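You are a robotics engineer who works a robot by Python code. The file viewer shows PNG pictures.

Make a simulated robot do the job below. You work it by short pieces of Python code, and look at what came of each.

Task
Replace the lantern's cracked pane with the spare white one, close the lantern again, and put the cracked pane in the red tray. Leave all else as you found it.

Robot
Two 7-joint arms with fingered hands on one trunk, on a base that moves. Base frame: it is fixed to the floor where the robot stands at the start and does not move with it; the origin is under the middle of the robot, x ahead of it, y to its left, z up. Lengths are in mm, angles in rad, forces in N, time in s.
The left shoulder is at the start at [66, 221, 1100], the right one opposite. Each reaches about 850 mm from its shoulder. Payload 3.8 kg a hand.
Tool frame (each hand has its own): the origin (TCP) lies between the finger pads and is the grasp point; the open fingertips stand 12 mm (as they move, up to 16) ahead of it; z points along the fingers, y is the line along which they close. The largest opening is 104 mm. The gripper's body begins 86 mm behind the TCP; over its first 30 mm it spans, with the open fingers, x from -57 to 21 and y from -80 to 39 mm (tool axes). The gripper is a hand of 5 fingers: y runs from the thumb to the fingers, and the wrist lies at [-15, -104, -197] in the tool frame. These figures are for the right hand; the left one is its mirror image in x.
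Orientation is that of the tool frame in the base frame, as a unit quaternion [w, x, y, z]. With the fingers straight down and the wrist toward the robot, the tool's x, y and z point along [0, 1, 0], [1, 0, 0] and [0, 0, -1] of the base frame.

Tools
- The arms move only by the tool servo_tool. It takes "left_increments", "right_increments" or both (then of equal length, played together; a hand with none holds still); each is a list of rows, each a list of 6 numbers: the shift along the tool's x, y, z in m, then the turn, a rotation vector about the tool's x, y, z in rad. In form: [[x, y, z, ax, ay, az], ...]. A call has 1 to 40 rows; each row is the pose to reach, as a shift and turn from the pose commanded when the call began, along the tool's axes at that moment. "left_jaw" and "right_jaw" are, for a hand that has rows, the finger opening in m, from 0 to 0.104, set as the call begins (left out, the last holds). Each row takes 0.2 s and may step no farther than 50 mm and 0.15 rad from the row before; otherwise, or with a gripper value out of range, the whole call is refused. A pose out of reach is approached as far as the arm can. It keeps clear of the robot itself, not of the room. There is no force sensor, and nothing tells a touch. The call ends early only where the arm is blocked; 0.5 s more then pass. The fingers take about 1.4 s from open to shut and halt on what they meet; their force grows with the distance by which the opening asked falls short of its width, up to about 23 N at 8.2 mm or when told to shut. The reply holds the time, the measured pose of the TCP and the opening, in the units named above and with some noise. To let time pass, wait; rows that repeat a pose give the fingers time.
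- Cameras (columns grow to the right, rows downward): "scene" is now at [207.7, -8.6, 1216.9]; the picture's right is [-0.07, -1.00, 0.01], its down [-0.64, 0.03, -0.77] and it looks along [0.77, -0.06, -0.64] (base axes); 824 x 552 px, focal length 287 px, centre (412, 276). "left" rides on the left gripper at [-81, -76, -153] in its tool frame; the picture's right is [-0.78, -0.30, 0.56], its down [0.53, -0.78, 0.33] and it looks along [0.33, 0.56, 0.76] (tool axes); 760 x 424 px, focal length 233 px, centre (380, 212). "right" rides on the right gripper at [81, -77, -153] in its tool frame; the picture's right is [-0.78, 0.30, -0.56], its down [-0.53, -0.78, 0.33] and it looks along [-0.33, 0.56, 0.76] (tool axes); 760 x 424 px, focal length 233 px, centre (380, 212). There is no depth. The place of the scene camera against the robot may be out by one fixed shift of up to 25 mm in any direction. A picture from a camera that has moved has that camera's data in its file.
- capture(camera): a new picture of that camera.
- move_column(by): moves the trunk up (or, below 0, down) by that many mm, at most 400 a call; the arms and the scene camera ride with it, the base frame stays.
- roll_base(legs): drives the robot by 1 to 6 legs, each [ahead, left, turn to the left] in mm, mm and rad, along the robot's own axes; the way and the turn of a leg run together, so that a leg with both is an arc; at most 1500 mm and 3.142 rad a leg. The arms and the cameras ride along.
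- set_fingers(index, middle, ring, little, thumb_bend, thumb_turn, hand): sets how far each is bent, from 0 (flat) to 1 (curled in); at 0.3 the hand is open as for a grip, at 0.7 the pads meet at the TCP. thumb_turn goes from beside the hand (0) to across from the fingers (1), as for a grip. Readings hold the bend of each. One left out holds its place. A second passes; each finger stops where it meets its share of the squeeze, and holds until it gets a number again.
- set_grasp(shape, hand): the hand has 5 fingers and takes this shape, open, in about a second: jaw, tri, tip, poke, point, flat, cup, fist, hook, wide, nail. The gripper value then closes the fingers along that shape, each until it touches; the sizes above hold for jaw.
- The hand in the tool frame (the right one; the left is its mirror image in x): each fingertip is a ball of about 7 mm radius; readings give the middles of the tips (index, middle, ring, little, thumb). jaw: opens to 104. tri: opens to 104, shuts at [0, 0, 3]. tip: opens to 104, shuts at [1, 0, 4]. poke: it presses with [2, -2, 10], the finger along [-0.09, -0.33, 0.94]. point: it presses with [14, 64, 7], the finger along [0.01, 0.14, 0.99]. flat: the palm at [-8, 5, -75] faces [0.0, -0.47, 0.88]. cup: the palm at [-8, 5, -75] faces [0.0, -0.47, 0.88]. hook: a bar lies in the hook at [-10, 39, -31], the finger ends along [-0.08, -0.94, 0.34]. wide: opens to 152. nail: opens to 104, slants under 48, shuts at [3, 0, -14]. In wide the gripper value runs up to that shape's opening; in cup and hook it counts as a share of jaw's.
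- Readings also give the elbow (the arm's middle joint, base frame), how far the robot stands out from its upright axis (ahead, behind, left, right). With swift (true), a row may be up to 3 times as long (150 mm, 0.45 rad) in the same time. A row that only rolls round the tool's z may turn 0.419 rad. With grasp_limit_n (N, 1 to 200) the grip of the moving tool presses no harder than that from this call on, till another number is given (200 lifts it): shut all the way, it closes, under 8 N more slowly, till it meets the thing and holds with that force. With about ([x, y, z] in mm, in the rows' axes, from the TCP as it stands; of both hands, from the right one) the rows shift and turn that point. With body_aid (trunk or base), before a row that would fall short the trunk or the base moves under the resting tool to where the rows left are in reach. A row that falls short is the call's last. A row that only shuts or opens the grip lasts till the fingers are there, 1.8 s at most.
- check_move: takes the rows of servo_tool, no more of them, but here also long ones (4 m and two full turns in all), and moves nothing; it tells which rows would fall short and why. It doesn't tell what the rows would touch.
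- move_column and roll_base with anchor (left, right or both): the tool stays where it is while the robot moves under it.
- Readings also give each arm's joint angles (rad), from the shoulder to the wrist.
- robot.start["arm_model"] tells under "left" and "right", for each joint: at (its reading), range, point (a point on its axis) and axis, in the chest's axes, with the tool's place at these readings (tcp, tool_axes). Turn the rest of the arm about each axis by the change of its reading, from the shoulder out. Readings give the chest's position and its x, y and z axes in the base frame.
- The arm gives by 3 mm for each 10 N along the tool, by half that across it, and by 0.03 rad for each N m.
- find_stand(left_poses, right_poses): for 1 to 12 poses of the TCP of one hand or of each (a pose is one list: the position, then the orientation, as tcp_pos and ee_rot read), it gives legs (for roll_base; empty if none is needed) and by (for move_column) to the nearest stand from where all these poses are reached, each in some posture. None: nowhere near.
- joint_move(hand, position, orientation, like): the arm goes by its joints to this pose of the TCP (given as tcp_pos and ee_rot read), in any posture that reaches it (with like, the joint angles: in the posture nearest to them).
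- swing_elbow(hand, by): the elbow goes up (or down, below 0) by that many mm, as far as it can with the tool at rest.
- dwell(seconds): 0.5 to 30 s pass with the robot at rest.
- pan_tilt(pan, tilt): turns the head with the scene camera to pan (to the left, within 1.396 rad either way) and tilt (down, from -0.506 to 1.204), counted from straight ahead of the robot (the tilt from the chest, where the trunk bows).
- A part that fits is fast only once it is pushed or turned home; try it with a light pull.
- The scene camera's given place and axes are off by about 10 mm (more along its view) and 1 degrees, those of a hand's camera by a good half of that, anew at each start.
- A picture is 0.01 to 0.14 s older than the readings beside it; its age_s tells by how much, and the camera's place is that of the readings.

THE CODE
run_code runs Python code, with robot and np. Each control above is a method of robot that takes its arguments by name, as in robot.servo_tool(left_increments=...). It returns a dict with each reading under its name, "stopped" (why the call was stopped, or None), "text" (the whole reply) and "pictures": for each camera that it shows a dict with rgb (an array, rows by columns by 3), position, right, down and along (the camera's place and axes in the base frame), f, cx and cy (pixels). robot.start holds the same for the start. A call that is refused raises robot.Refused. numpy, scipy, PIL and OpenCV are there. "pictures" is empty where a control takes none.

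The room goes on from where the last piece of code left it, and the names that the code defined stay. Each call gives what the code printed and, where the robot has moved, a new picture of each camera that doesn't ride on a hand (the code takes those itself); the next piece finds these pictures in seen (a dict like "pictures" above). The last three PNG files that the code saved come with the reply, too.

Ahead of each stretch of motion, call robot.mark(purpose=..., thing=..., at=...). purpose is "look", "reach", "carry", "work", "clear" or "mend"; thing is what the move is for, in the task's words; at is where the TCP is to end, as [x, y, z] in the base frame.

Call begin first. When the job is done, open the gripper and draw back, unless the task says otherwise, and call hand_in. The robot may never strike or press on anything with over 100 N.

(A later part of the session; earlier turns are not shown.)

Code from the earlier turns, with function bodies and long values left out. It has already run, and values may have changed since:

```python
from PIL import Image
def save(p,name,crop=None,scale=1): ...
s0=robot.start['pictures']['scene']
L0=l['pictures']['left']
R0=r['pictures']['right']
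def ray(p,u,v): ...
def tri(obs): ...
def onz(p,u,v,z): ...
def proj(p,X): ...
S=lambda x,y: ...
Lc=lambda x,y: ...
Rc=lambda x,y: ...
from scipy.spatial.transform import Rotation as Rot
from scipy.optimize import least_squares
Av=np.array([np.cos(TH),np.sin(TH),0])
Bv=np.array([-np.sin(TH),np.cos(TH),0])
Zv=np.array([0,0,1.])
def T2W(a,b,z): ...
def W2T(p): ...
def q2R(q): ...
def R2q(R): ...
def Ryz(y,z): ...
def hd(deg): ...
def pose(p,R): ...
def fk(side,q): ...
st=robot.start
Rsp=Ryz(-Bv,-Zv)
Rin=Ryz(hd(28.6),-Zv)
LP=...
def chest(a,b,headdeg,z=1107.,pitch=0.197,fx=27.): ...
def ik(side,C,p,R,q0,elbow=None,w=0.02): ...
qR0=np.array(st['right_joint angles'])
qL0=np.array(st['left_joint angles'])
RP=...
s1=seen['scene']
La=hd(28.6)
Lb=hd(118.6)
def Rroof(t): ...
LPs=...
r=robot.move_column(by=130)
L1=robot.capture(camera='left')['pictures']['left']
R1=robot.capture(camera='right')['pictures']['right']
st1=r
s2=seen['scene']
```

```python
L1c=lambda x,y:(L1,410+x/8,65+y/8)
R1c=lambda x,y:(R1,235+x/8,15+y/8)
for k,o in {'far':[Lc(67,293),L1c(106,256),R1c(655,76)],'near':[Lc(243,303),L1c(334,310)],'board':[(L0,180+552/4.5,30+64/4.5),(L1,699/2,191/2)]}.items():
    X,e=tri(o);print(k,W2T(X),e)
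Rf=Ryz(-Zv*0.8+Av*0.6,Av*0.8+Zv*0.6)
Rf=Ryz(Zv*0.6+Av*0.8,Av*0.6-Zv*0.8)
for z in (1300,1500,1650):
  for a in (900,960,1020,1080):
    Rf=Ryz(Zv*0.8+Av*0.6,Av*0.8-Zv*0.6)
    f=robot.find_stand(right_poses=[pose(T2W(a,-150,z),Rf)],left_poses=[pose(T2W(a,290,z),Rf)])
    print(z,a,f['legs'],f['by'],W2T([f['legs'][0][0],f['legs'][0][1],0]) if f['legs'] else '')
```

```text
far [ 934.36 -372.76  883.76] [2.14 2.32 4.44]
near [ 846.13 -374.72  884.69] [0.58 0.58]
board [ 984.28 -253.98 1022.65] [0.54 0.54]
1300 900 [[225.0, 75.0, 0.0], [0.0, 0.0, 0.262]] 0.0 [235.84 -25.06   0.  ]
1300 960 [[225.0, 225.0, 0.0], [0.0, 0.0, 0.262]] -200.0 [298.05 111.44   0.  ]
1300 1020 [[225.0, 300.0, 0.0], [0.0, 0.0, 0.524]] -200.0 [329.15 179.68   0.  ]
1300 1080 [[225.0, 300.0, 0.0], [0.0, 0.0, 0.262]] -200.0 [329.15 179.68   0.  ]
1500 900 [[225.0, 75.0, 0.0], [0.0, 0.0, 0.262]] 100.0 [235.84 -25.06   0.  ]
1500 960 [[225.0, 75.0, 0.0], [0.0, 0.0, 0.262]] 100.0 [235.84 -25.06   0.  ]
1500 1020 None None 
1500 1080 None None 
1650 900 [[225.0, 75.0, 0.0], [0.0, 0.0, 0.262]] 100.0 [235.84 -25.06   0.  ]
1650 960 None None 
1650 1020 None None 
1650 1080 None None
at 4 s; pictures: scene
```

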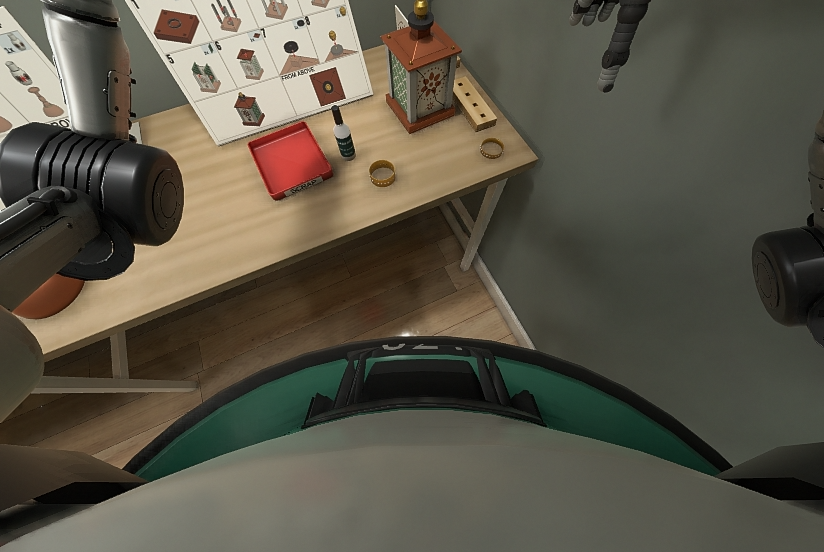

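```python
print('brown',[W2T(onz(s2,u,v,750)) for u,v in [(84,285),(55,316),(20,315)]])
print('board2',W2T(onz(L1,636/2,701/2,750)))
save(s2,'s.png',(0,0,260,360),3)
RP=[('in_lo',T2W(680,-348,890),Rin),('in_hi',T2W(680,-348,1040),Rin),('tray',T2W(690,10,880),Rin),('sp_hi',T2W(880,-374,1035),Rsp),('sp_lo',T2W(890,-374,872),Rsp)]
for (a,b,h,z,pt,fx) in [(262,-10,35.5,1240,.058,-12),(265,10,33,1240,.058,-12)]:
    C=chest(a,b,h,z,pt,fx);print('stand',a,b,h,z);q=np.array([0,.2,.5,2.2,.5,-1.6,-.3])
    for n,p,R in RP:
        q,e,P=ik('right',C,p,R,q,elbow=T2W(400,-300,900))
        print('  ',n,round(e,1),np.round(q,2).tolist(),'elb',W2T(P[3]).round(),'wr',W2T(P[5]).round(),'sh',W2T(P[1]).round())
    q=qL0
    for n,p,R in LPs:
        q,e,P=ik('left',C,p,R,q,elbow=T2W(500,300,900))
        print('  L',n,round(e,1),np.round(q,2).tolist(),'elb',W2T(P[3]).round(),'wr',W2T(P[5]).round(),'sh',W2T(P[1]).round())
```

```text
brown [array([544.44, 494.01, 750.  ]), array([498.25, 549.05, 750.  ]), array([529.2 , 612.11, 750.  ])]
board2 [829.79 354.87 750.  ]
stand 262 -10 35.5 1240
   in_lo 0.1 [-0.12, 0.0, 0.68, 2.24, 0.42, -1.52, -0.41] elb [ 306. -247.  947.] wr [ 577. -370. 1087.] sh [ 331. -222. 1238.]
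   in_hi 0.0 [0.17, 0.27, 0.7, 2.38, 0.51, -2.01, -0.21] elb [ 403. -305.  966.] wr [ 577. -370. 1237.] sh [ 331. -222. 1238.]
   tray 0.0 [0.2, 0.23, -0.64, 2.08, -0.18, -1.59, 0.77] elb [ 404. -258.  956.] wr [ 587.  -12. 1077.] sh [ 331. -222. 1238.]
   sp_hi 0.2 [0.92, 0.28, 0.11, 1.26, -0.61, -2.01, 1.18] elb [ 574. -258. 1077.] wr [ 865. -269. 1232.] sh [ 331. -222. 1238.]
   sp_lo 0.2 [0.76, 0.3, 0.03, 1.01, -0.44, -1.71, 1.48] elb [ 546. -267. 1044.] wr [ 875. -270. 1069.] sh [ 331. -222. 1238.]
  L grasp 0.2 [0.77, -0.4, -1.31, 0.98, -0.02, -0.5, 1.91] elb [ 445.  108. 1048.] wr [ 613. -174. 1021.] sh [ 247.  212. 1238.]
  L up 0.1 [0.85, -0.38, -1.3, 1.11, 0.08, -0.62, 1.88] elb [ 460.  117. 1059.] wr [ 613. -174. 1071.] sh [ 247.  212. 1238.]
  L park 0.2 [-0.04, -0.03, 0.18, 2.21, 1.0, -1.46, 0.32] elb [247. 210. 944.] wr [ 523.  320. 1086.] sh [ 247.  212. 1238.]
  L park2 0.1 [0.18, -0.28, 0.59, 2.0, 0.89, -1.8, -0.04] elb [316. 160. 957.] wr [ 523.  400. 1046.] sh [ 247.  212. 1238.]
stand 265 10 33 1240
   in_lo 0.1 [-0.1, 0.06, 0.67, 2.19, 0.46, -1.52, -0.43] elb [ 308. -243.  947.] wr [ 577. -370. 1087.] sh [ 325. -205. 1238.]
   in_hi 0.0 [0.21, 0.28, 0.69, 2.33, 0.52, -2.0, -0.25] elb [ 403. -293.  969.] wr [ 577. -370. 1237.] sh [ 325. -205. 1238.]
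   tray 0.0 [0.21, 0.28, -0.66, 2.1, -0.13, -1.57, 0.76] elb [ 400. -256.  959.] wr [ 587.  -12. 1077.] sh [ 325. -205. 1238.]
   sp_hi 0.2 [0.95, 0.35, -0.01, 1.21, -0.46, -2.01, 1.24] elb [ 569. -268. 1088.] wr [ 865. -269. 1232.] sh [ 325. -205. 1238.]
   sp_lo 0.2 [0.8, 0.32, -0.04, 0.95, -0.39, -1.68, 1.49] elb [ 546. -262. 1053.] wr [ 875. -269. 1069.] sh [ 325. -205. 1238.]
  L grasp 1.4 [0.94, -0.4, -1.51, 0.94, -0.03, -0.51, 2.25] elb [ 478.  123. 1076.] wr [ 613. -173. 1021.] sh [ 260.  233. 1238.]
  L up 0.2 [0.86, -0.4, -1.3, 1.07, 0.04, -0.63, 1.94] elb [ 469.  122. 1065.] wr [ 613. -174. 1071.] sh [ 260.  233. 1238.]
  L park 0.2 [-0.1, -0.05, 0.18, 2.27, 0.97, -1.43, 0.33] elb [242. 222. 945.] wr [ 523.  320. 1086.] sh [ 260.  233. 1238.]
  L park2 0.1 [0.12, -0.32, 0.6, 2.08, 0.88, -1.79, -0.04] elb [313. 163. 958.] wr [ 523.  400. 1046.] sh [ 260.  233. 1238.]
at 4 s; pictures: s.png
```

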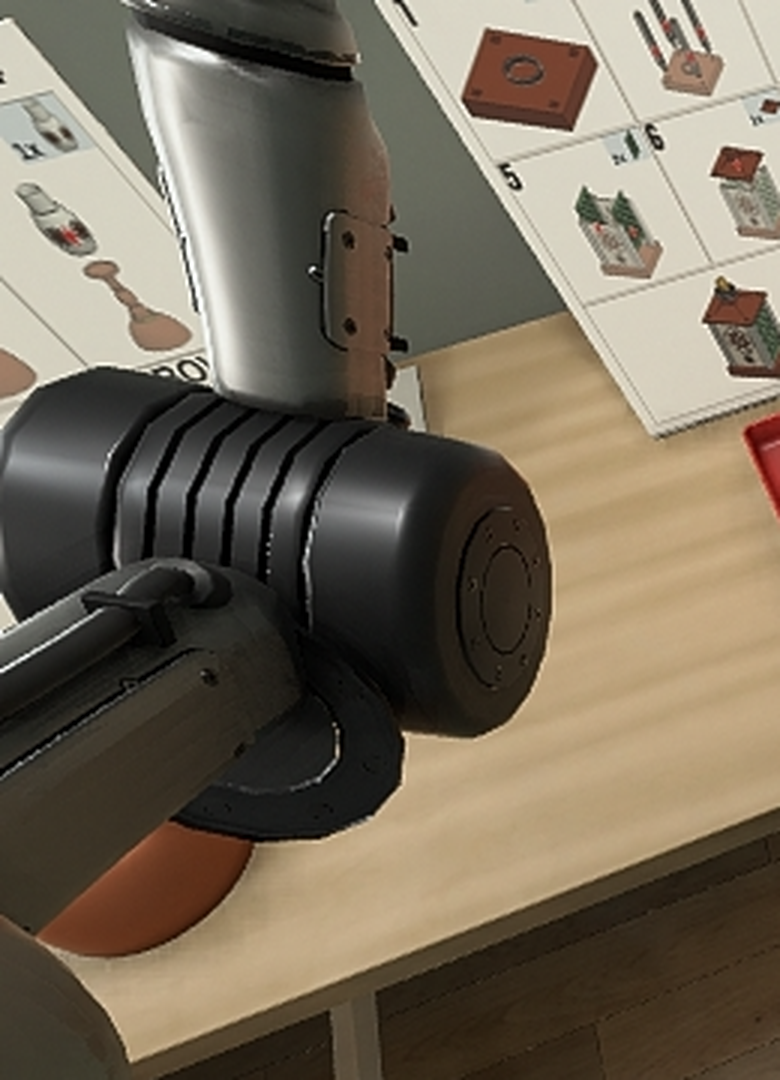

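```python
robot.mark(purpose='reach',thing='lantern',at=[751,159,1093])
r=robot.roll_base(legs=[[272,15,0.5585]])
print(r['text'])
r=robot.pan_tilt(pan=-0.72,tilt=0.76)
st2=r
x,y,h=r['robot x, y, heading'];print(W2T([x,y,0]),h,W2T(r['chest position']))
def cap(c): return robot.capture(camera=c)['pictures'][c]
L2=cap('left');R2=cap('right');s3=cap('scene')
save(L2,'l.png',scale=2);save(R2,'r.png',scale=2)
```

```text
clock: 10.3
left_tcp_pos: [647.4, 514.9, 1142.1]
left_ee_rot: [-0.001, 0.498, 0.867, -0.001]
left_width: 103.5
left_shape: jaw
left_bend: [0.3, 0.3, 0.3, 0.3, 0.3, 0.97]
left_fingertips: [[-6.2, 58.3, 2.8], [11.2, 59.3, 3.5], [27.7, 60.4, -0.4], [43.2, 56.4, -18.8], [-0.9, -59.1, 2.5]]
left_joint angles: [0.99, 0.253, -0.302, 1.717, 0.339, -1.911, 0.347]
left_elbow: [331.9, 461.9, 1091.1]
right_tcp_pos: [739.8, 134.3, 1095.2]
right_ee_rot: [-0.001, 0.499, 0.866, -0.001]
right_width: 103.5
right_shape: jaw
right_bend: [0.3, 0.3, 0.3, 0.3, 0.3, 0.97]
right_fingertips: [[6.3, 57.8, 3.0], [-10.9, 58.8, 4.3], [-27.6, 59.1, 0.2], [-42.6, 57.3, -19.3], [0.0, -58.8, 2.0]]
right_joint angles: [0.682, 0.618, -0.288, 2.215, 0.627, -1.923, 0.606]
right_elbow: [598.1, -155.1, 1056.7]
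trunk travel left (down, up): [-311.0, 145.0]
robot x, y, heading: [244.0, 74.4, 0.529]
stands out: [645.0, 390.0, 352.0, 459.0]
chest position: [231.7, 73.7, 1239.4]
chest axes: [[0.863, 0.502, -0.0573], [-0.5028, 0.8644, 0.0], [0.0495, 0.0288, 0.9984]]
head pan, tilt: [0.0, 1.148]
stopped in leg 1: the robot was blocked (the scanner: something stands in the base's way); the commanded pose is now the measured one
[252.97 -33.53   0.  ] 0.529 [ 241.4   -29.02 1239.4 ]
at 12 s; pictures: scene, l.png, r.png
```

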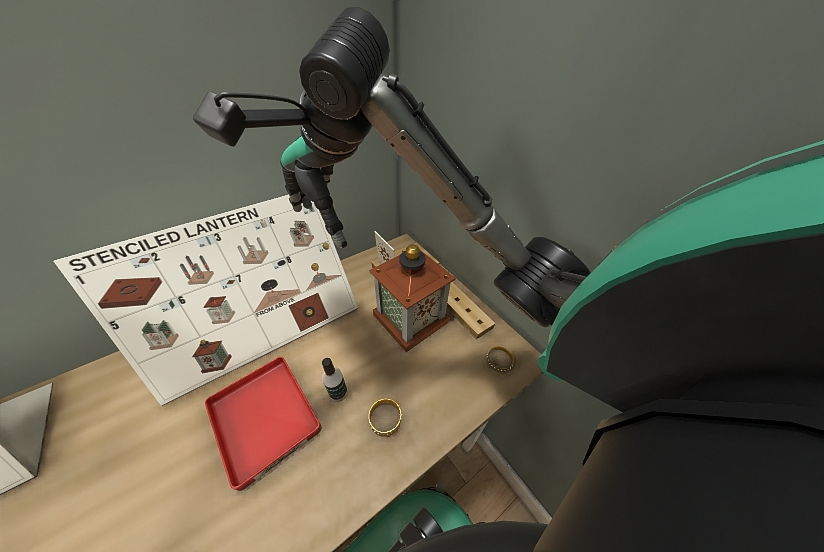

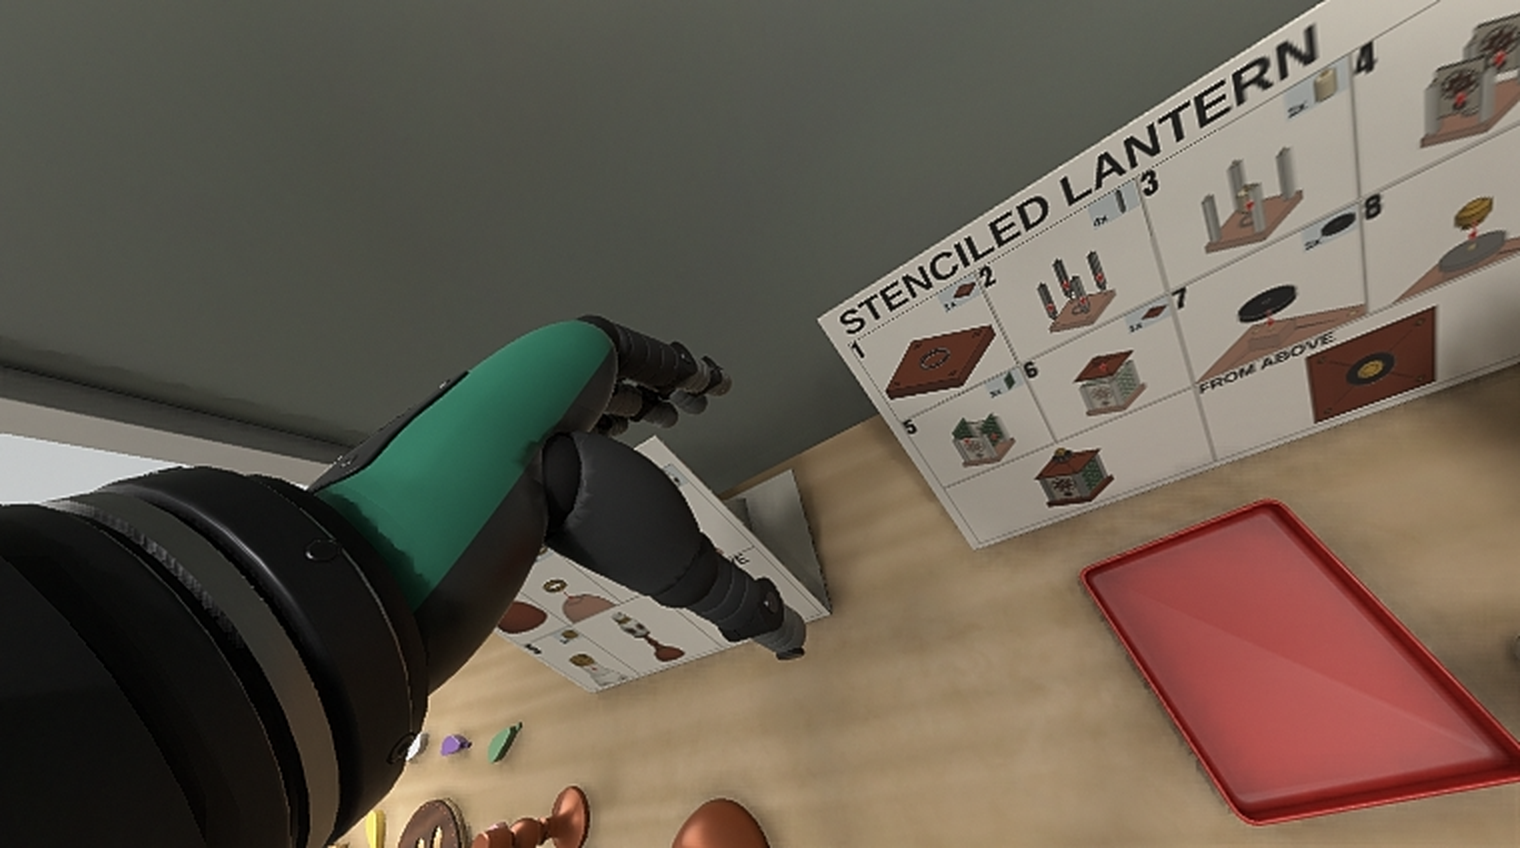

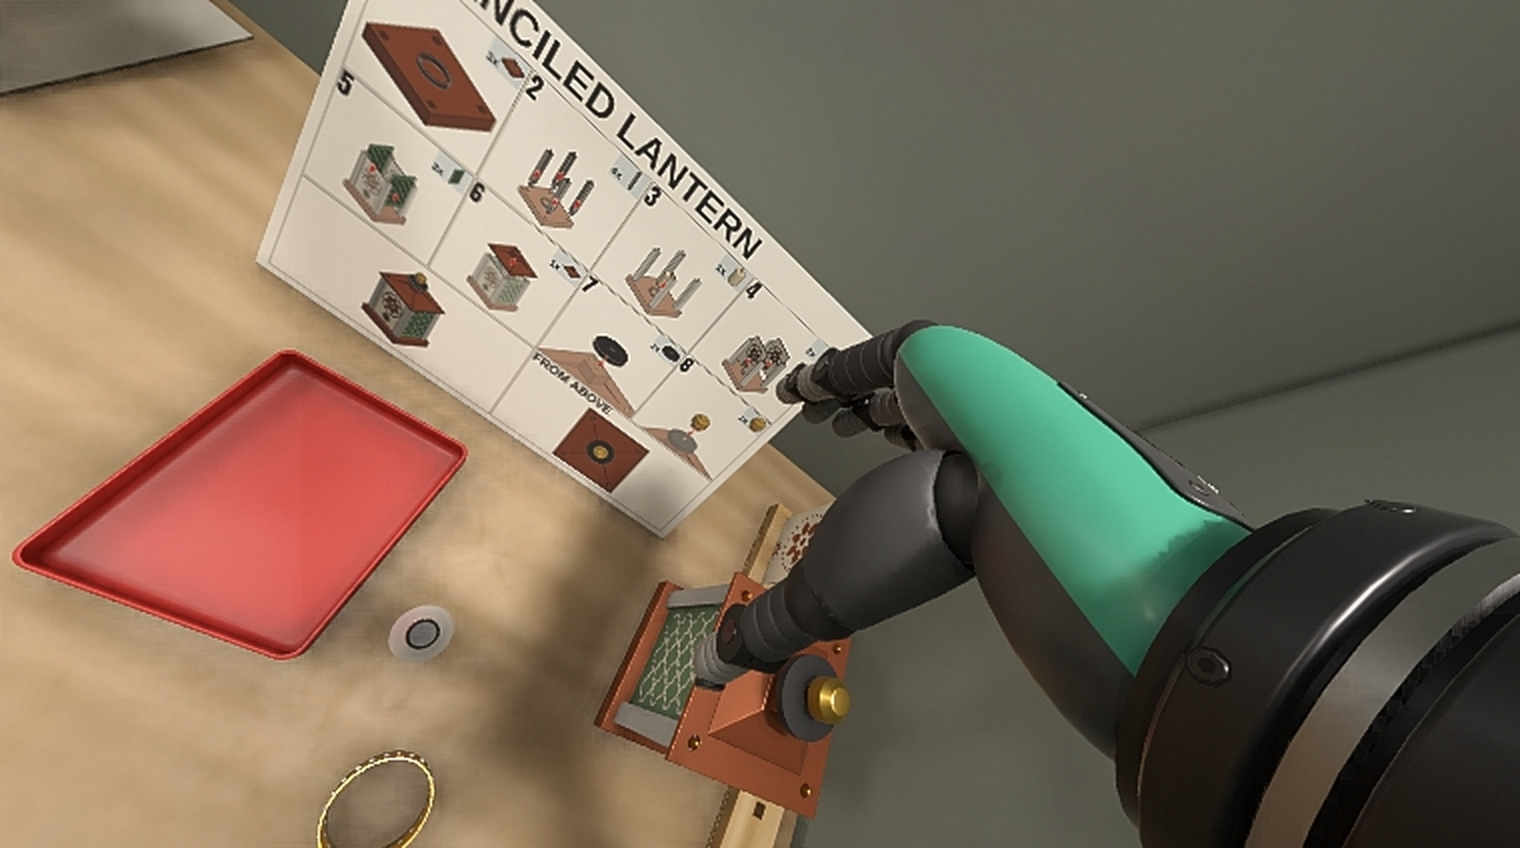

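```python
save(s3,'s.png',(355,222,475,357),9)
save(R2,'r.png',(290,245,440,424),7)
save(s2,'s2.png',(375,0,505,140),8)
```

```text
at 12 s; pictures: s.png, r.png, s2.png
```

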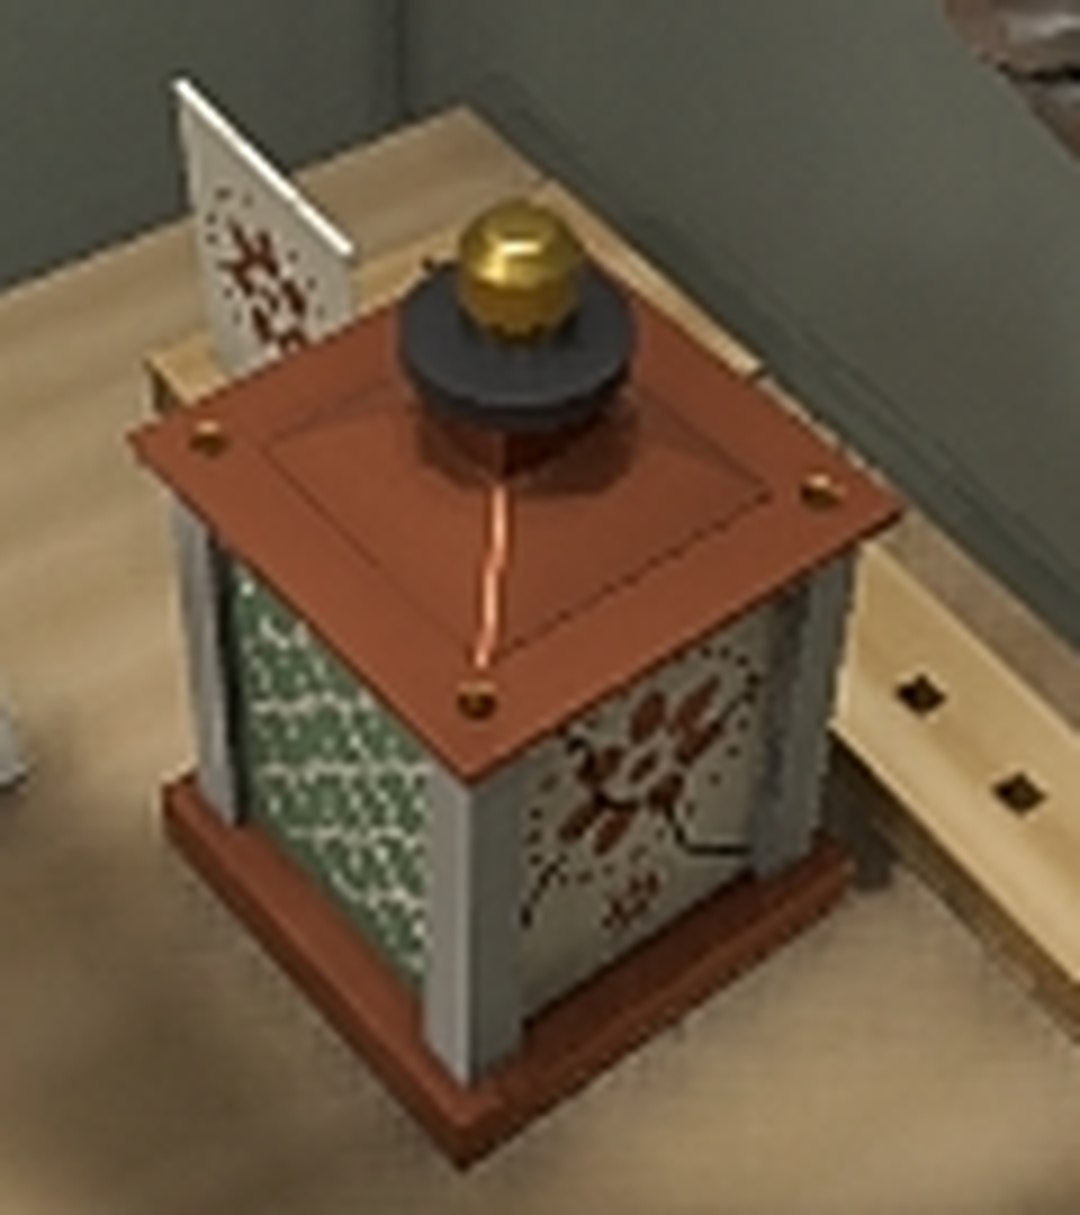

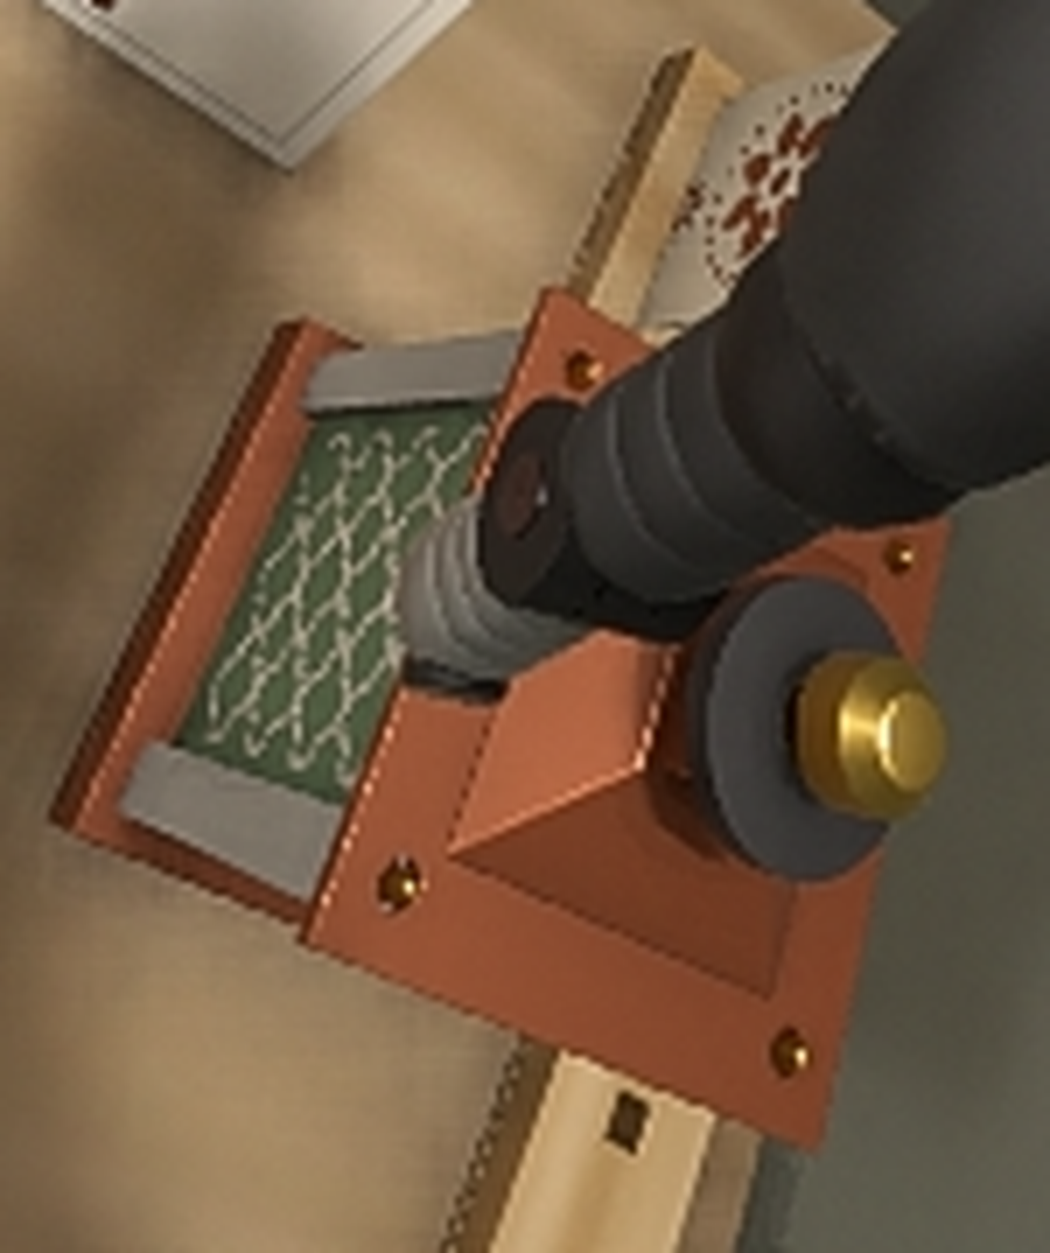

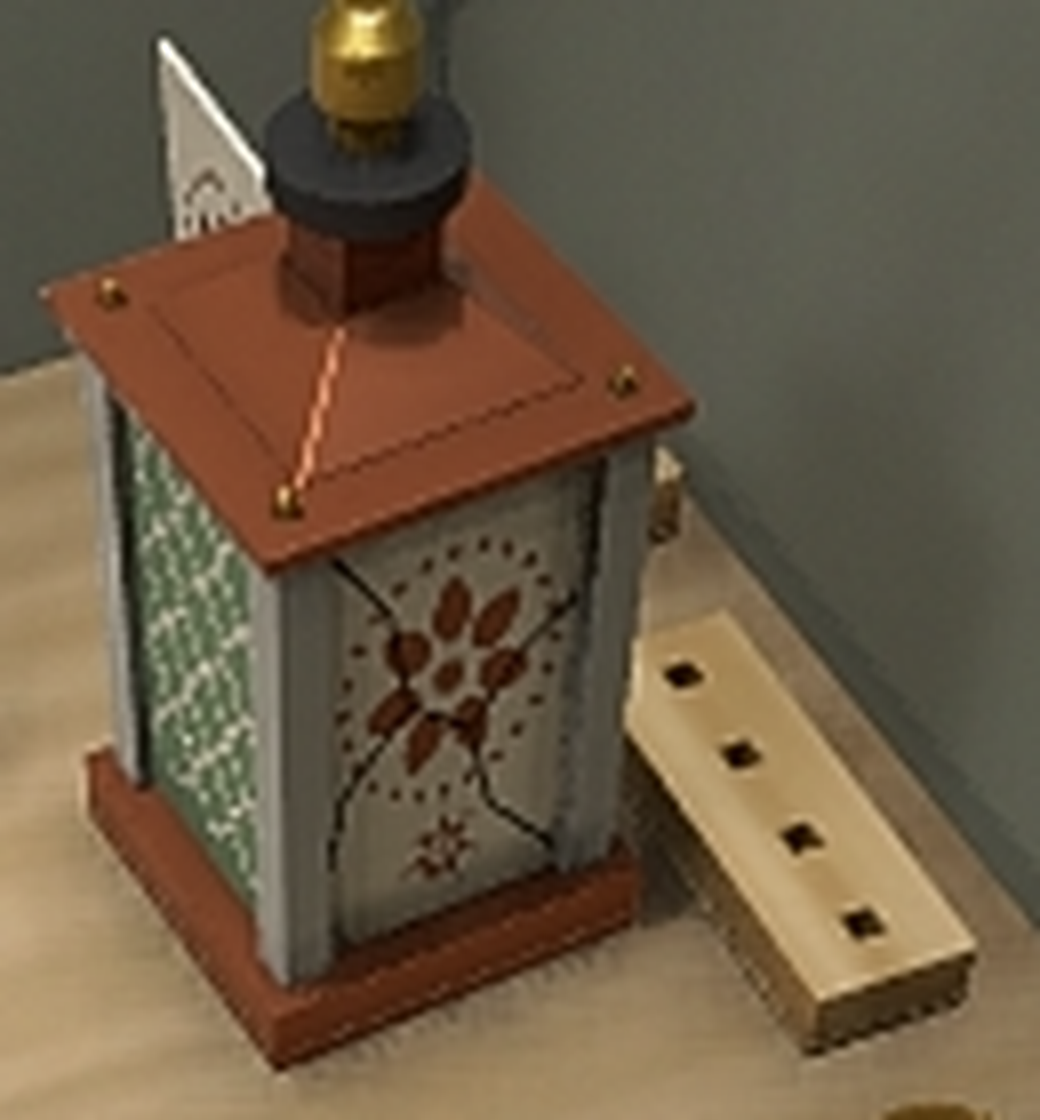

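```python
def crop(p,x0,y0,s): return lambda x,y:(p,x0+x/s,y0+y/s)
for p in (s0,s1,s2,s3): p['cam']='scene'
s0['h']=s1['h']=s2['h']=0.;s3['h']=0.527
for p in (L0,L1,L2): p['cam']='left'
for p in (R0,R1,R2): p['cam']='right'
R2c=crop(R2,290,245,7);s3c=crop(s3,355,222,9);s2c=crop(s2,375,0,8)
OB=[]
def add(c,**kw):
    for k,v in kw.items(): OB.append((k,)+c(*v))
add(S,roofFL=(272,483),roofFR=(635,366),roofBL=(78,311),btFL=(290,845),btFR=(620,712),btBL=(115,645),bbFL=(291,888),pyBL=(165,315),pyFR=(545,350),pyFL=(298,425),chFL=(328,315),far=(188,174),h1=(823,751),h2=(757,686),h3=(694,627),h4=(636,572),c1=(401,590),c2=(459,604),cf=(434,567))
add(Lc,roofFL=(553,597),roofFR=(878,102),roofBL=(147,528),bbFL=(657,926),btFL=(648,897),btFR=(895,525),btBL=(303,785),pyFL=(520,503),pyFR=(727,188),pyBL=(238,468),chFL=(465,343),poFL=(632,865),far=(67,293),near=(243,303),h1=(1214,401),h2=(1045,382),h3=(898,365),c1=(666,582),c2=(717,556),cf=(692,528))
add(Rc,roofFL=(250,33),roofFR=(780,333),bbFL=(117,572),btFL=(122,520),btFR=(570,680),btBL=(153,193),pyFL=(362,20),pyFR=(697,218),poFL=(163,500),h1=(710,862),h2=(710,765),h3=(711,676),h4=(711,590),c1=(402,357),c2=(462,437),cf=(455,367),brd=(85,133))
add(L1c,roofFL=(733,762),roofFR=(1088,233),roofBL=(243,602),bbFL=(820,1047),btFL=(815,1018),btBL=(388,850),btFR=(1105,597),pyFL=(692,640),pyFR=(918,300),pyBL=(358,552),chFL=(626,462),poFL=(795,980),hoFL=(703,682),hoFR=(974,274),hoBL=(312,570),far=(106,256),near=(334,310),h3=(1106,391),brd=(270,886))
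add(R1c,roofFL=(222,548),roofFR=(802,762),roofBL=(258,120),roofBR=(785,378),bbFL=(113,975),btFL=(120,930),btFR=(627,1055),btBL=(160,552),pyFL=(335,512),pyFR=(715,655),pyBL=(358,230),poFL=(162,915),far=(655,76),h4=(796,935),h3=(790,1038),h2=(783,1146),cf=(463,790),brd=(85,468))
add(R2c,roofFL=(308,938),roofFR=(822,1150),roofBL=(550,288),roofBR=(950,520),bbFL=(50,820),btFL=(75,833),btBL=(303,318),bbBL=(278,326),pyFL=(450,853),pyFR=(770,998),chFL=(642,767),poFL=(118,808),hoFL=(398,884),hoFR=(789,1052),hoBL=(582,370),hoBR=(899,556),h2=(628,1122),brd=(289,171))
add(s3c,roofFL=(468,780),roofFR=(905,510),roofBL=(125,437),bbFL=(463,1172),btFL=(463,1135),btBL=(162,790),btFR=(853,860),pyFL=(482,665),pyFR=(770,495),pyBL=(262,443),chFL=(503,483),poFL=(470,1090),hoFL=(477,703),hoFR=(820,492),hoBL=(207,441),far=(180,85),near=(350,250),h3=(920,695),h2=(1019,794),cf=(643,767))
add(s2c,roofFL=(272,570),roofFR=(697,405),roofBL=(40,292),bbFL=(280,1070),btFL=(277,1020),btBL=(83,757),btFR=(640,862),pyFL=(300,487),pyFR=(583,380),pyBL=(148,303),chFL=(343,322),poFL=(288,988),far=(163,42),h1=(863,923),h2=(801,836),h3=(740,753),h4=(683,675),cf=(449,677))
OB+=[('bld',L2,977/2,549/2),('bld',R2,256/2,262/2),('bld',s3,162,405),('bld',s2,218,146),('bld',s0,168.5,311.4),('bld',L0,180+612/4.5,30+1203/4.5),('brd',L0,180+1097/4.5,30+545/4.5),('brd',s0,230+868/7,125+930/7),
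 ('btop',L0,180+552/4.5,30+64/4.5),('btop',L1,699/2,191/2),('btop',s0,230+629/7,125+97/7),('btl',L2,817/2,319/2),('btl',s3,54.5,261.5),('tc',R0,766/2,457/2),('tc',R1,706/2,486/2),('tc',L1,1484/2,247/2),('tc',s0,537,313),('tc',s1,587,64),('tc',s2,537.5,158.5)]
CAL={'left':np.zeros(6),'right':np.zeros(6),'scene':np.zeros(9)}
def corr(p,cal=None,extra=None):
    c=(cal or CAL)[p['cam']]
    M=np.column_stack([p['right'],p['down'],p['along']]);U,_,Vt=np.linalg.svd(M);M=U@Vt
    t=c[:3].copy();w=c[3:6].copy()
    if extra is not None: t=t+extra[:3];w=w+extra[3:]
    pos=np.array(p['position'])+M@t
    if p['cam']=='scene': pos=pos+Rot.from_euler('z',p.get('h',0.527)).apply(c[6:9])
    M=M@Rot.from_rotvec(w/1000).as_matrix()
    q=dict(p);q.update(position=pos,right=M[:,0],down=M[:,1],along=M[:,2]);return q
LN=['cx','cy','yaw','hr','zr','hb','zb','z0','hp','hy','hc','zc','ho']
LM=dict(zip(LN,[807,-11,28.6,67,907,67,769,750,52,43,15,930,60]))
SG={'FL':(-1,1),'FR':(-1,-1),'BL':(1,1),'BR':(1,-1)}
def lw(m,u,v,z): return np.array([m['cx'],m['cy'],z])+u*hd(m['yaw'])+v*hd(m['yaw']+90)
def mpt(m,k):
    t=k[:-2];s=SG[k[-2:]]
    h,z={'roof':('hr','zr'),'bt':('hb','zb'),'bb':('hb','z0'),'py':('hy','zr'),'ho':('hp','zr'),'ch':('hc','zc'),'po':('ho','zb')}[t]
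    return lw(m,s[0]*m[h],s[1]*m[h],m[z])
def BA(OB,verbose=True):
    global CAL,LM,FP,PX
    free=sorted({o[0] for o in OB if o[0][-2:] not in SG})
    pics=[]
    for o in OB:
        if not any(o[1] is q for q in pics): pics.append(o[1])
    idx=[[i for i,q in enumerate(pics) if q is o[1]][0] for o in OB]
    f0=[tri([(corr(o[1]),o[2],o[3]) for o in OB if o[0]==k])[0] for k in free]
    x0=np.concatenate([CAL['left'],CAL['right'],CAL['scene'],[LM[k] for k in LN],np.ravel(f0),np.zeros(6*len(pics))])
    n1=21+len(LN);n2=n1+3*len(free)
    def un(x): return {'left':x[:6],'right':x[6:12],'scene':x[12:21]},dict(zip(LN,x[21:n1])),dict(zip(free,x[n1:n2].reshape(-1,3))),x[n2:].reshape(-1,6)
    sg=np.array([3,3,4,6,6,6]*2+[6,6,9,11,11,11,12,12,12])
    def f(x):
        c,m,fp,ex=un(x);cp=[corr(p,c,e) for p,e in zip(pics,ex)]
        res=[(proj(cp[i],fp[o[0]] if o[0] in fp else mpt(m,o[0]))-o[2:4])/0.4 for i,o in zip(idx,OB)]
        return np.concatenate([np.ravel(res),x[:21]/sg,(ex/np.array([.4,.4,.4,1.2,1.2,1.2])).ravel()])
    s=least_squares(f,x0,loss='soft_l1',f_scale=1.5,x_scale='jac')
    CAL,LM,FP,PX=un(s.x)
    sd=np.sqrt(np.diag(np.linalg.inv(s.jac.T@s.jac)))
    res=s.fun[:2*len(OB)].reshape(-1,2)*0.4
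    if verbose:
        print('rms',np.sqrt((res**2).mean()));print(CAL);print('sd',sd[:21]);print({k:(round(v,1),round(e,1)) for (k,v),e in zip(LM.items(),sd[21:n1])})
        for k,v in FP.items(): print(k,v,W2T(v))
        for o,i,e in zip(OB,idx,res):
            if np.abs(e).max()>1.0: print('  out',o[0],i,e)
BA(OB)
```

```text
rms 0.3581324806854512
{'left': array([ 5.51,  0.23, -9.16, -7.72,  1.52, -0.83]), 'right': array([ 1.37, -1.02,  1.94,  2.8 ,  6.14, -0.21]), 'scene': array([ -6.13,   0.66,  -2.96,  12.72, -12.11,  14.  ,   5.  ,  -4.57,  -6.51])}
sd [2.44 1.95 3.12 2.65 1.94 2.47 2.23 2.06 3.26 2.18 2.06 2.12 2.33 2.15 2.48 2.33 2.17 2.09 2.1  2.28 4.22]
{'cx': (np.float64(794.0), np.float64(2.8)), 'cy': (np.float64(-16.2), np.float64(2.5)), 'yaw': (np.float64(28.0), np.float64(0.2)), 'hr': (np.float64(64.3), np.float64(0.2)), 'zr': (np.float64(916.2), np.float64(3.7)), 'hb': (np.float64(66.1), np.float64(0.3)), 'zb': (np.float64(781.8), np.float64(3.9)), 'z0': (np.float64(761.8), np.float64(4.0)), 'hp': (np.float64(50.5), np.float64(0.2)), 'hy': (np.float64(42.7), np.float64(0.2)), 'hc': (np.float64(16.7), np.float64(0.6)), 'zc': (np.float64(934.4), np.float64(3.7)), 'ho': (np.float64(57.6), np.float64(0.3))}
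bld [674.91 492.31 765.41] [818.3  168.11 765.41]
brd [848.83 109.5  761.15] [ 817.82 -252.36  761.15]
btl [ 814.45  558.22 1023.05] [ 972.61  170.21 1023.05]
btop [ 981.89  170.24 1027.5 ] [ 964.08 -252.27 1027.5 ]
c1 [742.33 -29.02 853.17] [ 663.45 -334.24  853.17]
c2 [752.32 -47.74 838.44] [ 664.78 -355.42  838.44]
cf [747.94 -40.34 857.52] [ 663.87 -346.88  857.52]
far [990.68  42.96 890.57] [ 919.3  -371.73  890.57]
h1 [ 740.81 -173.25  781.04] [ 602.26 -464.86  781.04]
h2 [ 779.5  -157.3   780.88] [ 644.09 -466.39  780.88]
h3 [ 818.   -141.31  780.77] [ 685.75 -467.8   780.77]
h4 [ 856.58 -125.01  780.43] [ 727.61 -468.97  780.43]
near [906.18   6.19 893.8 ] [ 827.15 -370.15  893.8 ]
tc [ 623.72 -303.48  752.94] [ 441.71 -534.81  752.94]
  out pyFR 0 [-1.29  0.8 ]
  out pyBL 1 [1.02 0.52]
  out roofFL 2 [ 0.01 -1.24]
  out pyFR 2 [0.9  1.81]
  out poFL 2 [-0.26  1.25]
  out btFR 4 [-0.56  1.43]
  out roofFL 5 [-0.05  1.05]
  out roofFL 7 [-0.7  -1.07]
  out tc 7 [1.06 0.4 ]
at 12 s; pictures: none, as the robot has not moved
```

```python
from PIL import ImageDraw
def view(p,box,s,pts=(),balls=(),lines=(),name=None,gain=1.0,grid=0):
    im=Image.fromarray(np.clip(255*(p['rgb']/255.)**(1/gain),0,255).astype(np.uint8)).crop(box);im=im.resize((int(im.width*s),int(im.height*s)),Image.BICUBIC)
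    d=ImageDraw.Draw(im);c=corr(p)
    f=lambda X:(proj(c,X)-box[:2])*s
    for X in pts:
        x,y=f(X);d.line([x-5,y,x+5,y],fill=(0,255,255));d.line([x,y-5,x,y+5],fill=(0,255,255))
    for X,rad in balls:
        v=X-c['position'];v/=np.linalg.norm(v);a=np.cross(v,[0.3,0.2,1]);a/=np.linalg.norm(a);b=np.cross(v,a)
        d.line([tuple(f(X+rad*(a*np.cos(t)+b*np.sin(t)))) for t in np.linspace(0,2*np.pi,33)],fill=(255,0,255))
    for ln in lines: d.line([tuple(f(X)) for X in ln],fill=(0,255,0))
    if name: im.save(name)
    return im
def tips(r,side):
    R=q2R(r[side+'_ee_rot']);return [np.array(r[side+'_tcp_pos'])+R@np.array(t) for t in r[side+'_fingertips']]
def mont(ims,name):
    W=sum(i.width for i in ims);H=max(i.height for i in ims);m=Image.new('RGB',(W,H));x=0
    for i in ims: m.paste(i,(x,0));x+=i.width
    m.save(name)
B=lambda r,s:[(t,7) for t in tips(r,s)]
mont([view(L1,(300,160,380,230),9,balls=B(st1,'left'),gain=1.6),view(L1,(350,280,420,350),9,balls=B(st1,'left'),gain=1.6)],'l.png')
mont([view(R1,(380,160,460,230),9,balls=B(st1,'right'),gain=1.6),view(R1,(335,290,405,360),9,balls=B(st1,'right'),gain=1.6)],'r.png')
mont([view(s0,(235,190,295,265),8,balls=B(st,'left'),gain=1.6),view(s0,(520,240,610,345),6,balls=B(st,'right'),gain=1.6),view(s3,(280,180,355,255),8,balls=B(st2,'right'),gain=1.6)],'s.png')
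```

```text
at 12 s; pictures: l.png, r.png, s.png
```

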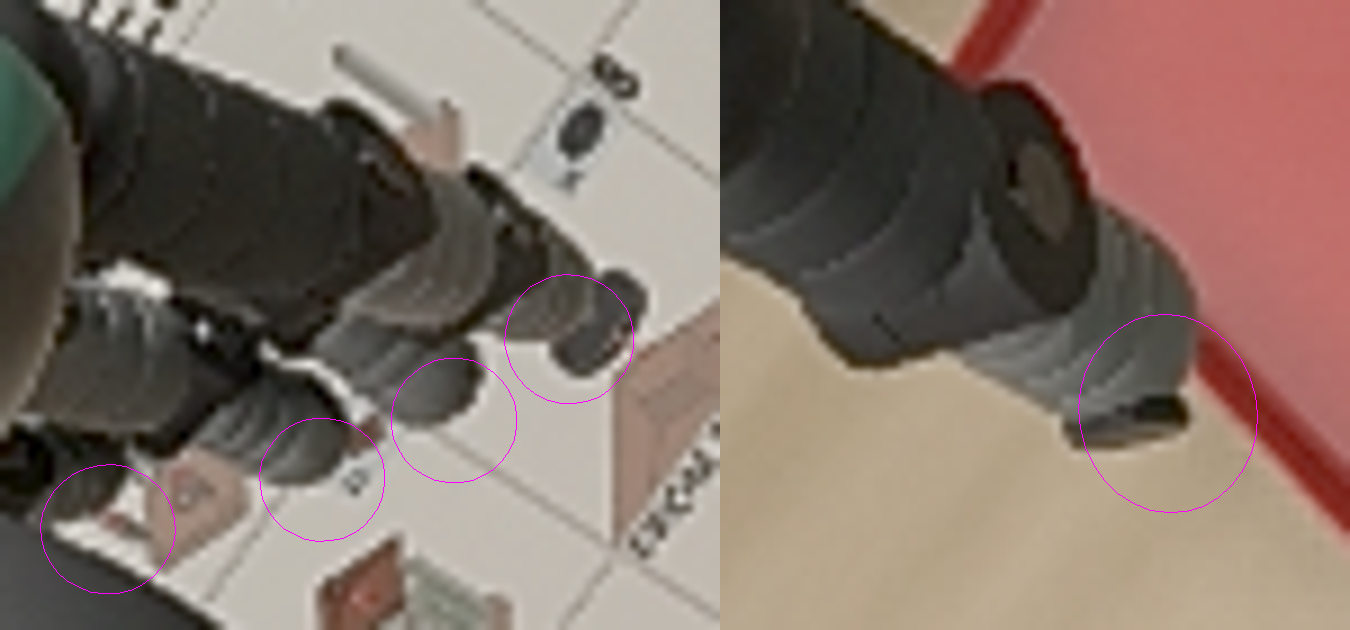

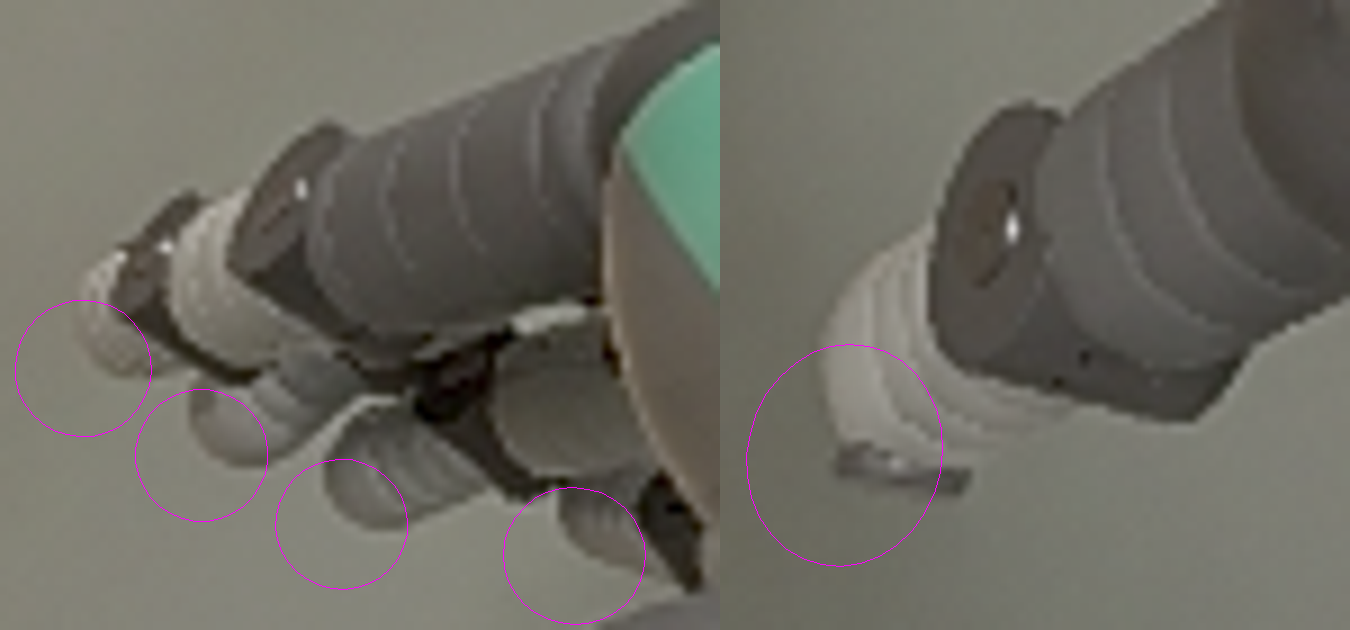

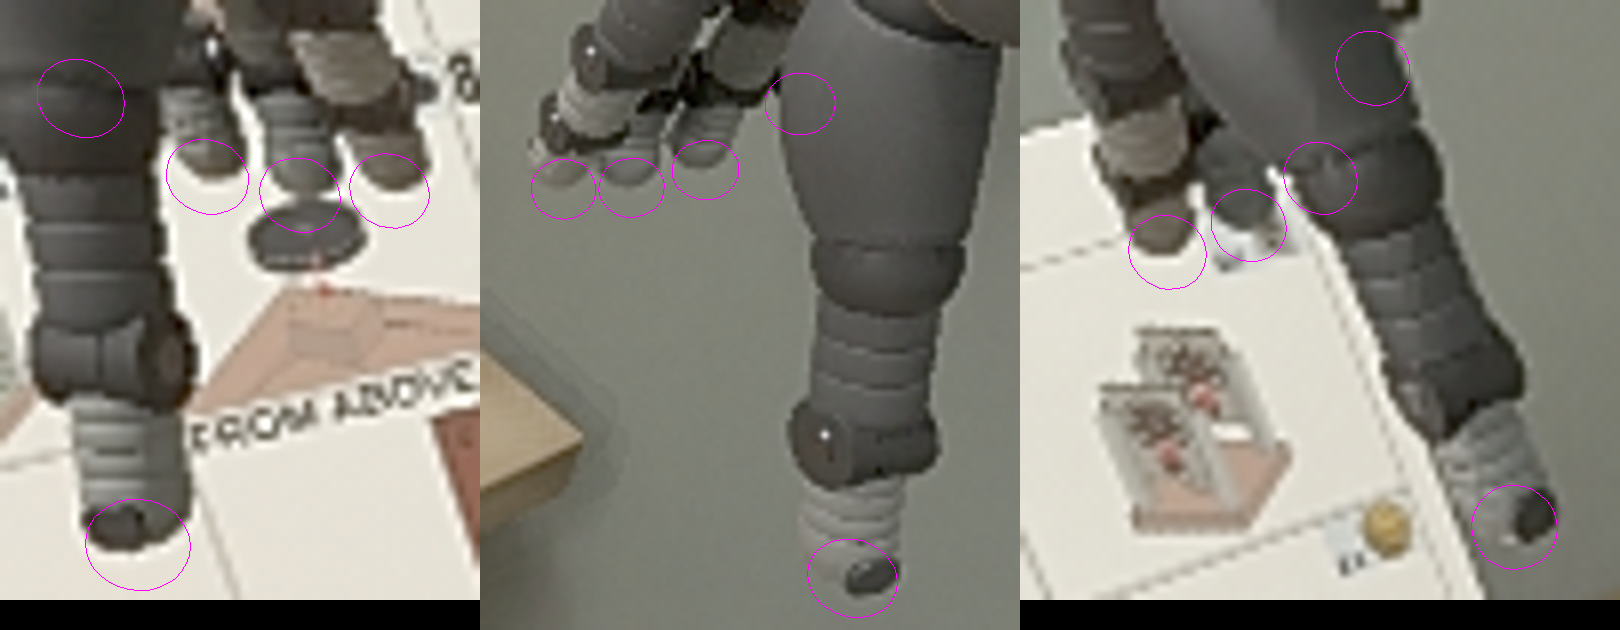

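```python
KN=[]
def addk(p,r,side,x0,y0,s,d):
    T=tips(r,side)
    for i,(x,y) in d.items(): KN.append((p,T[i],x0+x/s,y0+y/s))
addk(R1,st1,'right',380,160,9,{0:(125,330),1:(238,417),2:(378,475),3:(610,520)});addk(R1,st1,'right',335,290,9,{4:(165,400)})
addk(L1,st1,'left',300,160,9,{0:(545,290),1:(435,378),2:(292,432),3:(75,470)});addk(L1,st1,'left',350,280,9,{4:(410,355)})
addk(s0,st,'left',235,190,8,{2:(208,148),1:(302,160),0:(392,155),4:(135,495)})
addk(s0,st,'right',520,240,6,{0:(80,162),1:(150,160),2:(220,145),4:(372,555)})
addk(s3,st2,'right',280,180,8,{0:(140,225),1:(222,195),4:(495,500)})
def BA(OB,verbose=True,sk=1.5):
    global CAL,LM,FP,PX,PICS
    free=sorted({o[0] for o in OB if o[0][-2:] not in SG})
    pics=[]
    for p in [o[1] for o in OB]+[k[0] for k in KN]:
        if not any(p is q for q in pics): pics.append(p)
    ix=lambda p:[i for i,q in enumerate(pics) if q is p][0]
    idx=[ix(o[1]) for o in OB];kdx=[ix(k[0]) for k in KN]
    f0=[tri([(corr(o[1]),o[2],o[3]) for o in OB if o[0]==k])[0] for k in free]
    x0=np.concatenate([CAL['left'],CAL['right'],CAL['scene'],[LM[k] for k in LN],np.ravel(f0),np.zeros(6*len(pics))])
    n1=21+len(LN);n2=n1+3*len(free)
    def un(x): return {'left':x[:6],'right':x[6:12],'scene':x[12:21]},dict(zip(LN,x[21:n1])),dict(zip(free,x[n1:n2].reshape(-1,3))),x[n2:].reshape(-1,6)
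    sg=np.array([3,3,4,6,6,6]*2+[6,6,9,11,11,11,12,12,12])
    def f(x):
        c,m,fp,ex=un(x);cp=[corr(p,c,e) for p,e in zip(pics,ex)]
        res=[(proj(cp[i],fp[o[0]] if o[0] in fp else mpt(m,o[0]))-o[2:4])/0.4 for i,o in zip(idx,OB)]
        rk=[(proj(cp[i],k[1])-k[2:4])/sk for i,k in zip(kdx,KN)]
        return np.concatenate([np.ravel(res),np.ravel(rk),x[:21]/sg,(ex/np.array([.4,.4,.4,1.5,1.5,1.5])).ravel()])
    s=least_squares(f,x0,loss='soft_l1',f_scale=1.5,x_scale='jac')
    CAL,LM,FP,PX=un(s.x);PICS=pics
    sd=np.sqrt(np.diag(np.linalg.inv(s.jac.T@s.jac)))
    res=s.fun[:2*len(OB)].reshape(-1,2)*0.4;rk=s.fun[2*len(OB):2*len(OB)+2*len(KN)].reshape(-1,2)*sk
    if verbose:
        print('rms',np.sqrt((res**2).mean()),'tips',np.sqrt((rk**2).mean()));print(CAL);print('sd',sd[:21]);print({k:(float(round(v,1)),float(round(e,1))) for (k,v),e in zip(LM.items(),sd[21:n1])})
        for k,v in FP.items(): print(k,v,W2T(v))
        for o,i,e in zip(OB,idx,res):
            if np.abs(e).max()>1.2: print('  out',o[0],i,e)
    return rk
rk=BA(OB);print(rk.round(1).tolist());print(PX)
```

```text
rms 0.3590661436030769 tips 0.7550744375170542
{'left': array([ 8.2 ,  4.68, -8.91, -6.9 ,  1.73, -0.27]), 'right': array([-2.  ,  2.35,  2.16,  1.97,  5.81,  0.91]), 'scene': array([ -5.77,   1.6 ,  -4.43,  11.84, -12.01,  14.19,   3.7 ,  -4.24, -10.25])}
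sd [0.72 0.83 0.95 2.5  1.88 2.03 0.68 0.7  0.98 1.9  1.93 1.55 2.11 2.16 2.28 2.31 2.04 1.64 1.64 1.98 2.97]
{'cx': (789.4, 1.2), 'cy': (-16.3, 0.6), 'yaw': (28.0, 0.1), 'hr': (64.2, 0.2), 'zr': (913.6, 1.1), 'hb': (66.0, 0.2), 'zb': (779.4, 1.4), 'z0': (759.6, 1.5), 'hp': (50.4, 0.2), 'hy': (42.6, 0.2), 'hc': (16.7, 0.6), 'zc': (931.7, 1.2), 'ho': (57.5, 0.3)}
bld [671.09 491.44 762.84] [814.46 168.9  762.84]
brd [844.24 109.07 758.86] [ 813.46 -250.85  758.86]
btl [ 810.59  556.96 1020.05] [ 968.58  170.66 1020.05]
btop [ 977.92  169.89 1024.39] [ 960.32 -250.94 1024.39]
c1 [737.82 -29.02 850.7 ] [ 659.35 -332.38  850.7 ]
c2 [747.75 -47.72 836.03] [ 660.64 -353.51  836.03]
cf [743.43 -40.33 855.05] [ 659.76 -345.    855.05]
far [986.06  42.6  887.77] [ 914.94 -370.15  887.77]
h1 [ 735.98 -172.87  778.98] [ 598.03 -462.51  778.98]
h2 [ 774.73 -157.02  778.64] [ 639.86 -464.16  778.64]
h3 [ 813.06 -141.12  778.62] [ 681.34 -465.58  778.62]
h4 [ 851.63 -124.87  778.13] [ 723.17 -466.79  778.13]
near [901.28   6.01 891.36] [ 822.62 -368.28  891.36]
tc [ 618.61 -302.23  751.75] [ 437.58 -531.55  751.75]
  out pyFR 0 [-1.29  0.77]
  out roofFL 2 [-0.01 -1.25]
  out pyFR 2 [0.93 1.78]
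  out poFL 2 [-0.27  1.3 ]
  out btFR 4 [-0.53  1.42]
[[-0.5, 0.1], [-0.0, 0.2], [-0.1, 1.5], [0.2, -0.2], [1.3, 0.0], [-0.8, 0.9], [-1.3, 0.3], [0.1, 0.9], [0.2, 2.1], [-0.2, -0.0], [0.2, -0.1], [0.0, 0.6], [-0.0, 0.7], [0.8, 1.7], [0.9, 0.3], [0.6, 0.4], [1.2, -0.1], [0.3, -1.4], [-0.1, 0.2], [-0.2, 0.6], [-1.2, -0.2]]
[[-0.13  0.14  0.05 -1.72 -1.15  0.44]
 [ 0.05 -0.4  -0.04  1.17  0.55 -2.35]
 [ 0.21  0.05 -0.16  0.11  0.74  0.33]
 [ 0.28  0.2  -0.09 -0.24  1.51  0.98]
 [-0.06  0.18 -0.08 -0.7  -1.45 -0.96]
 [-0.18 -0.2   0.27  0.71  0.88  0.64]
 [ 0.15  0.03  0.16  0.18  0.93 -0.91]
 [-0.08 -0.14 -0.18  1.12 -0.47  0.52]
 [-0.25  0.21  0.08 -1.32 -2.54  0.75]
 [ 0.04 -0.02 -0.04  0.37  0.45  0.11]]
at 12 s; pictures: none, as the robot has not moved
```

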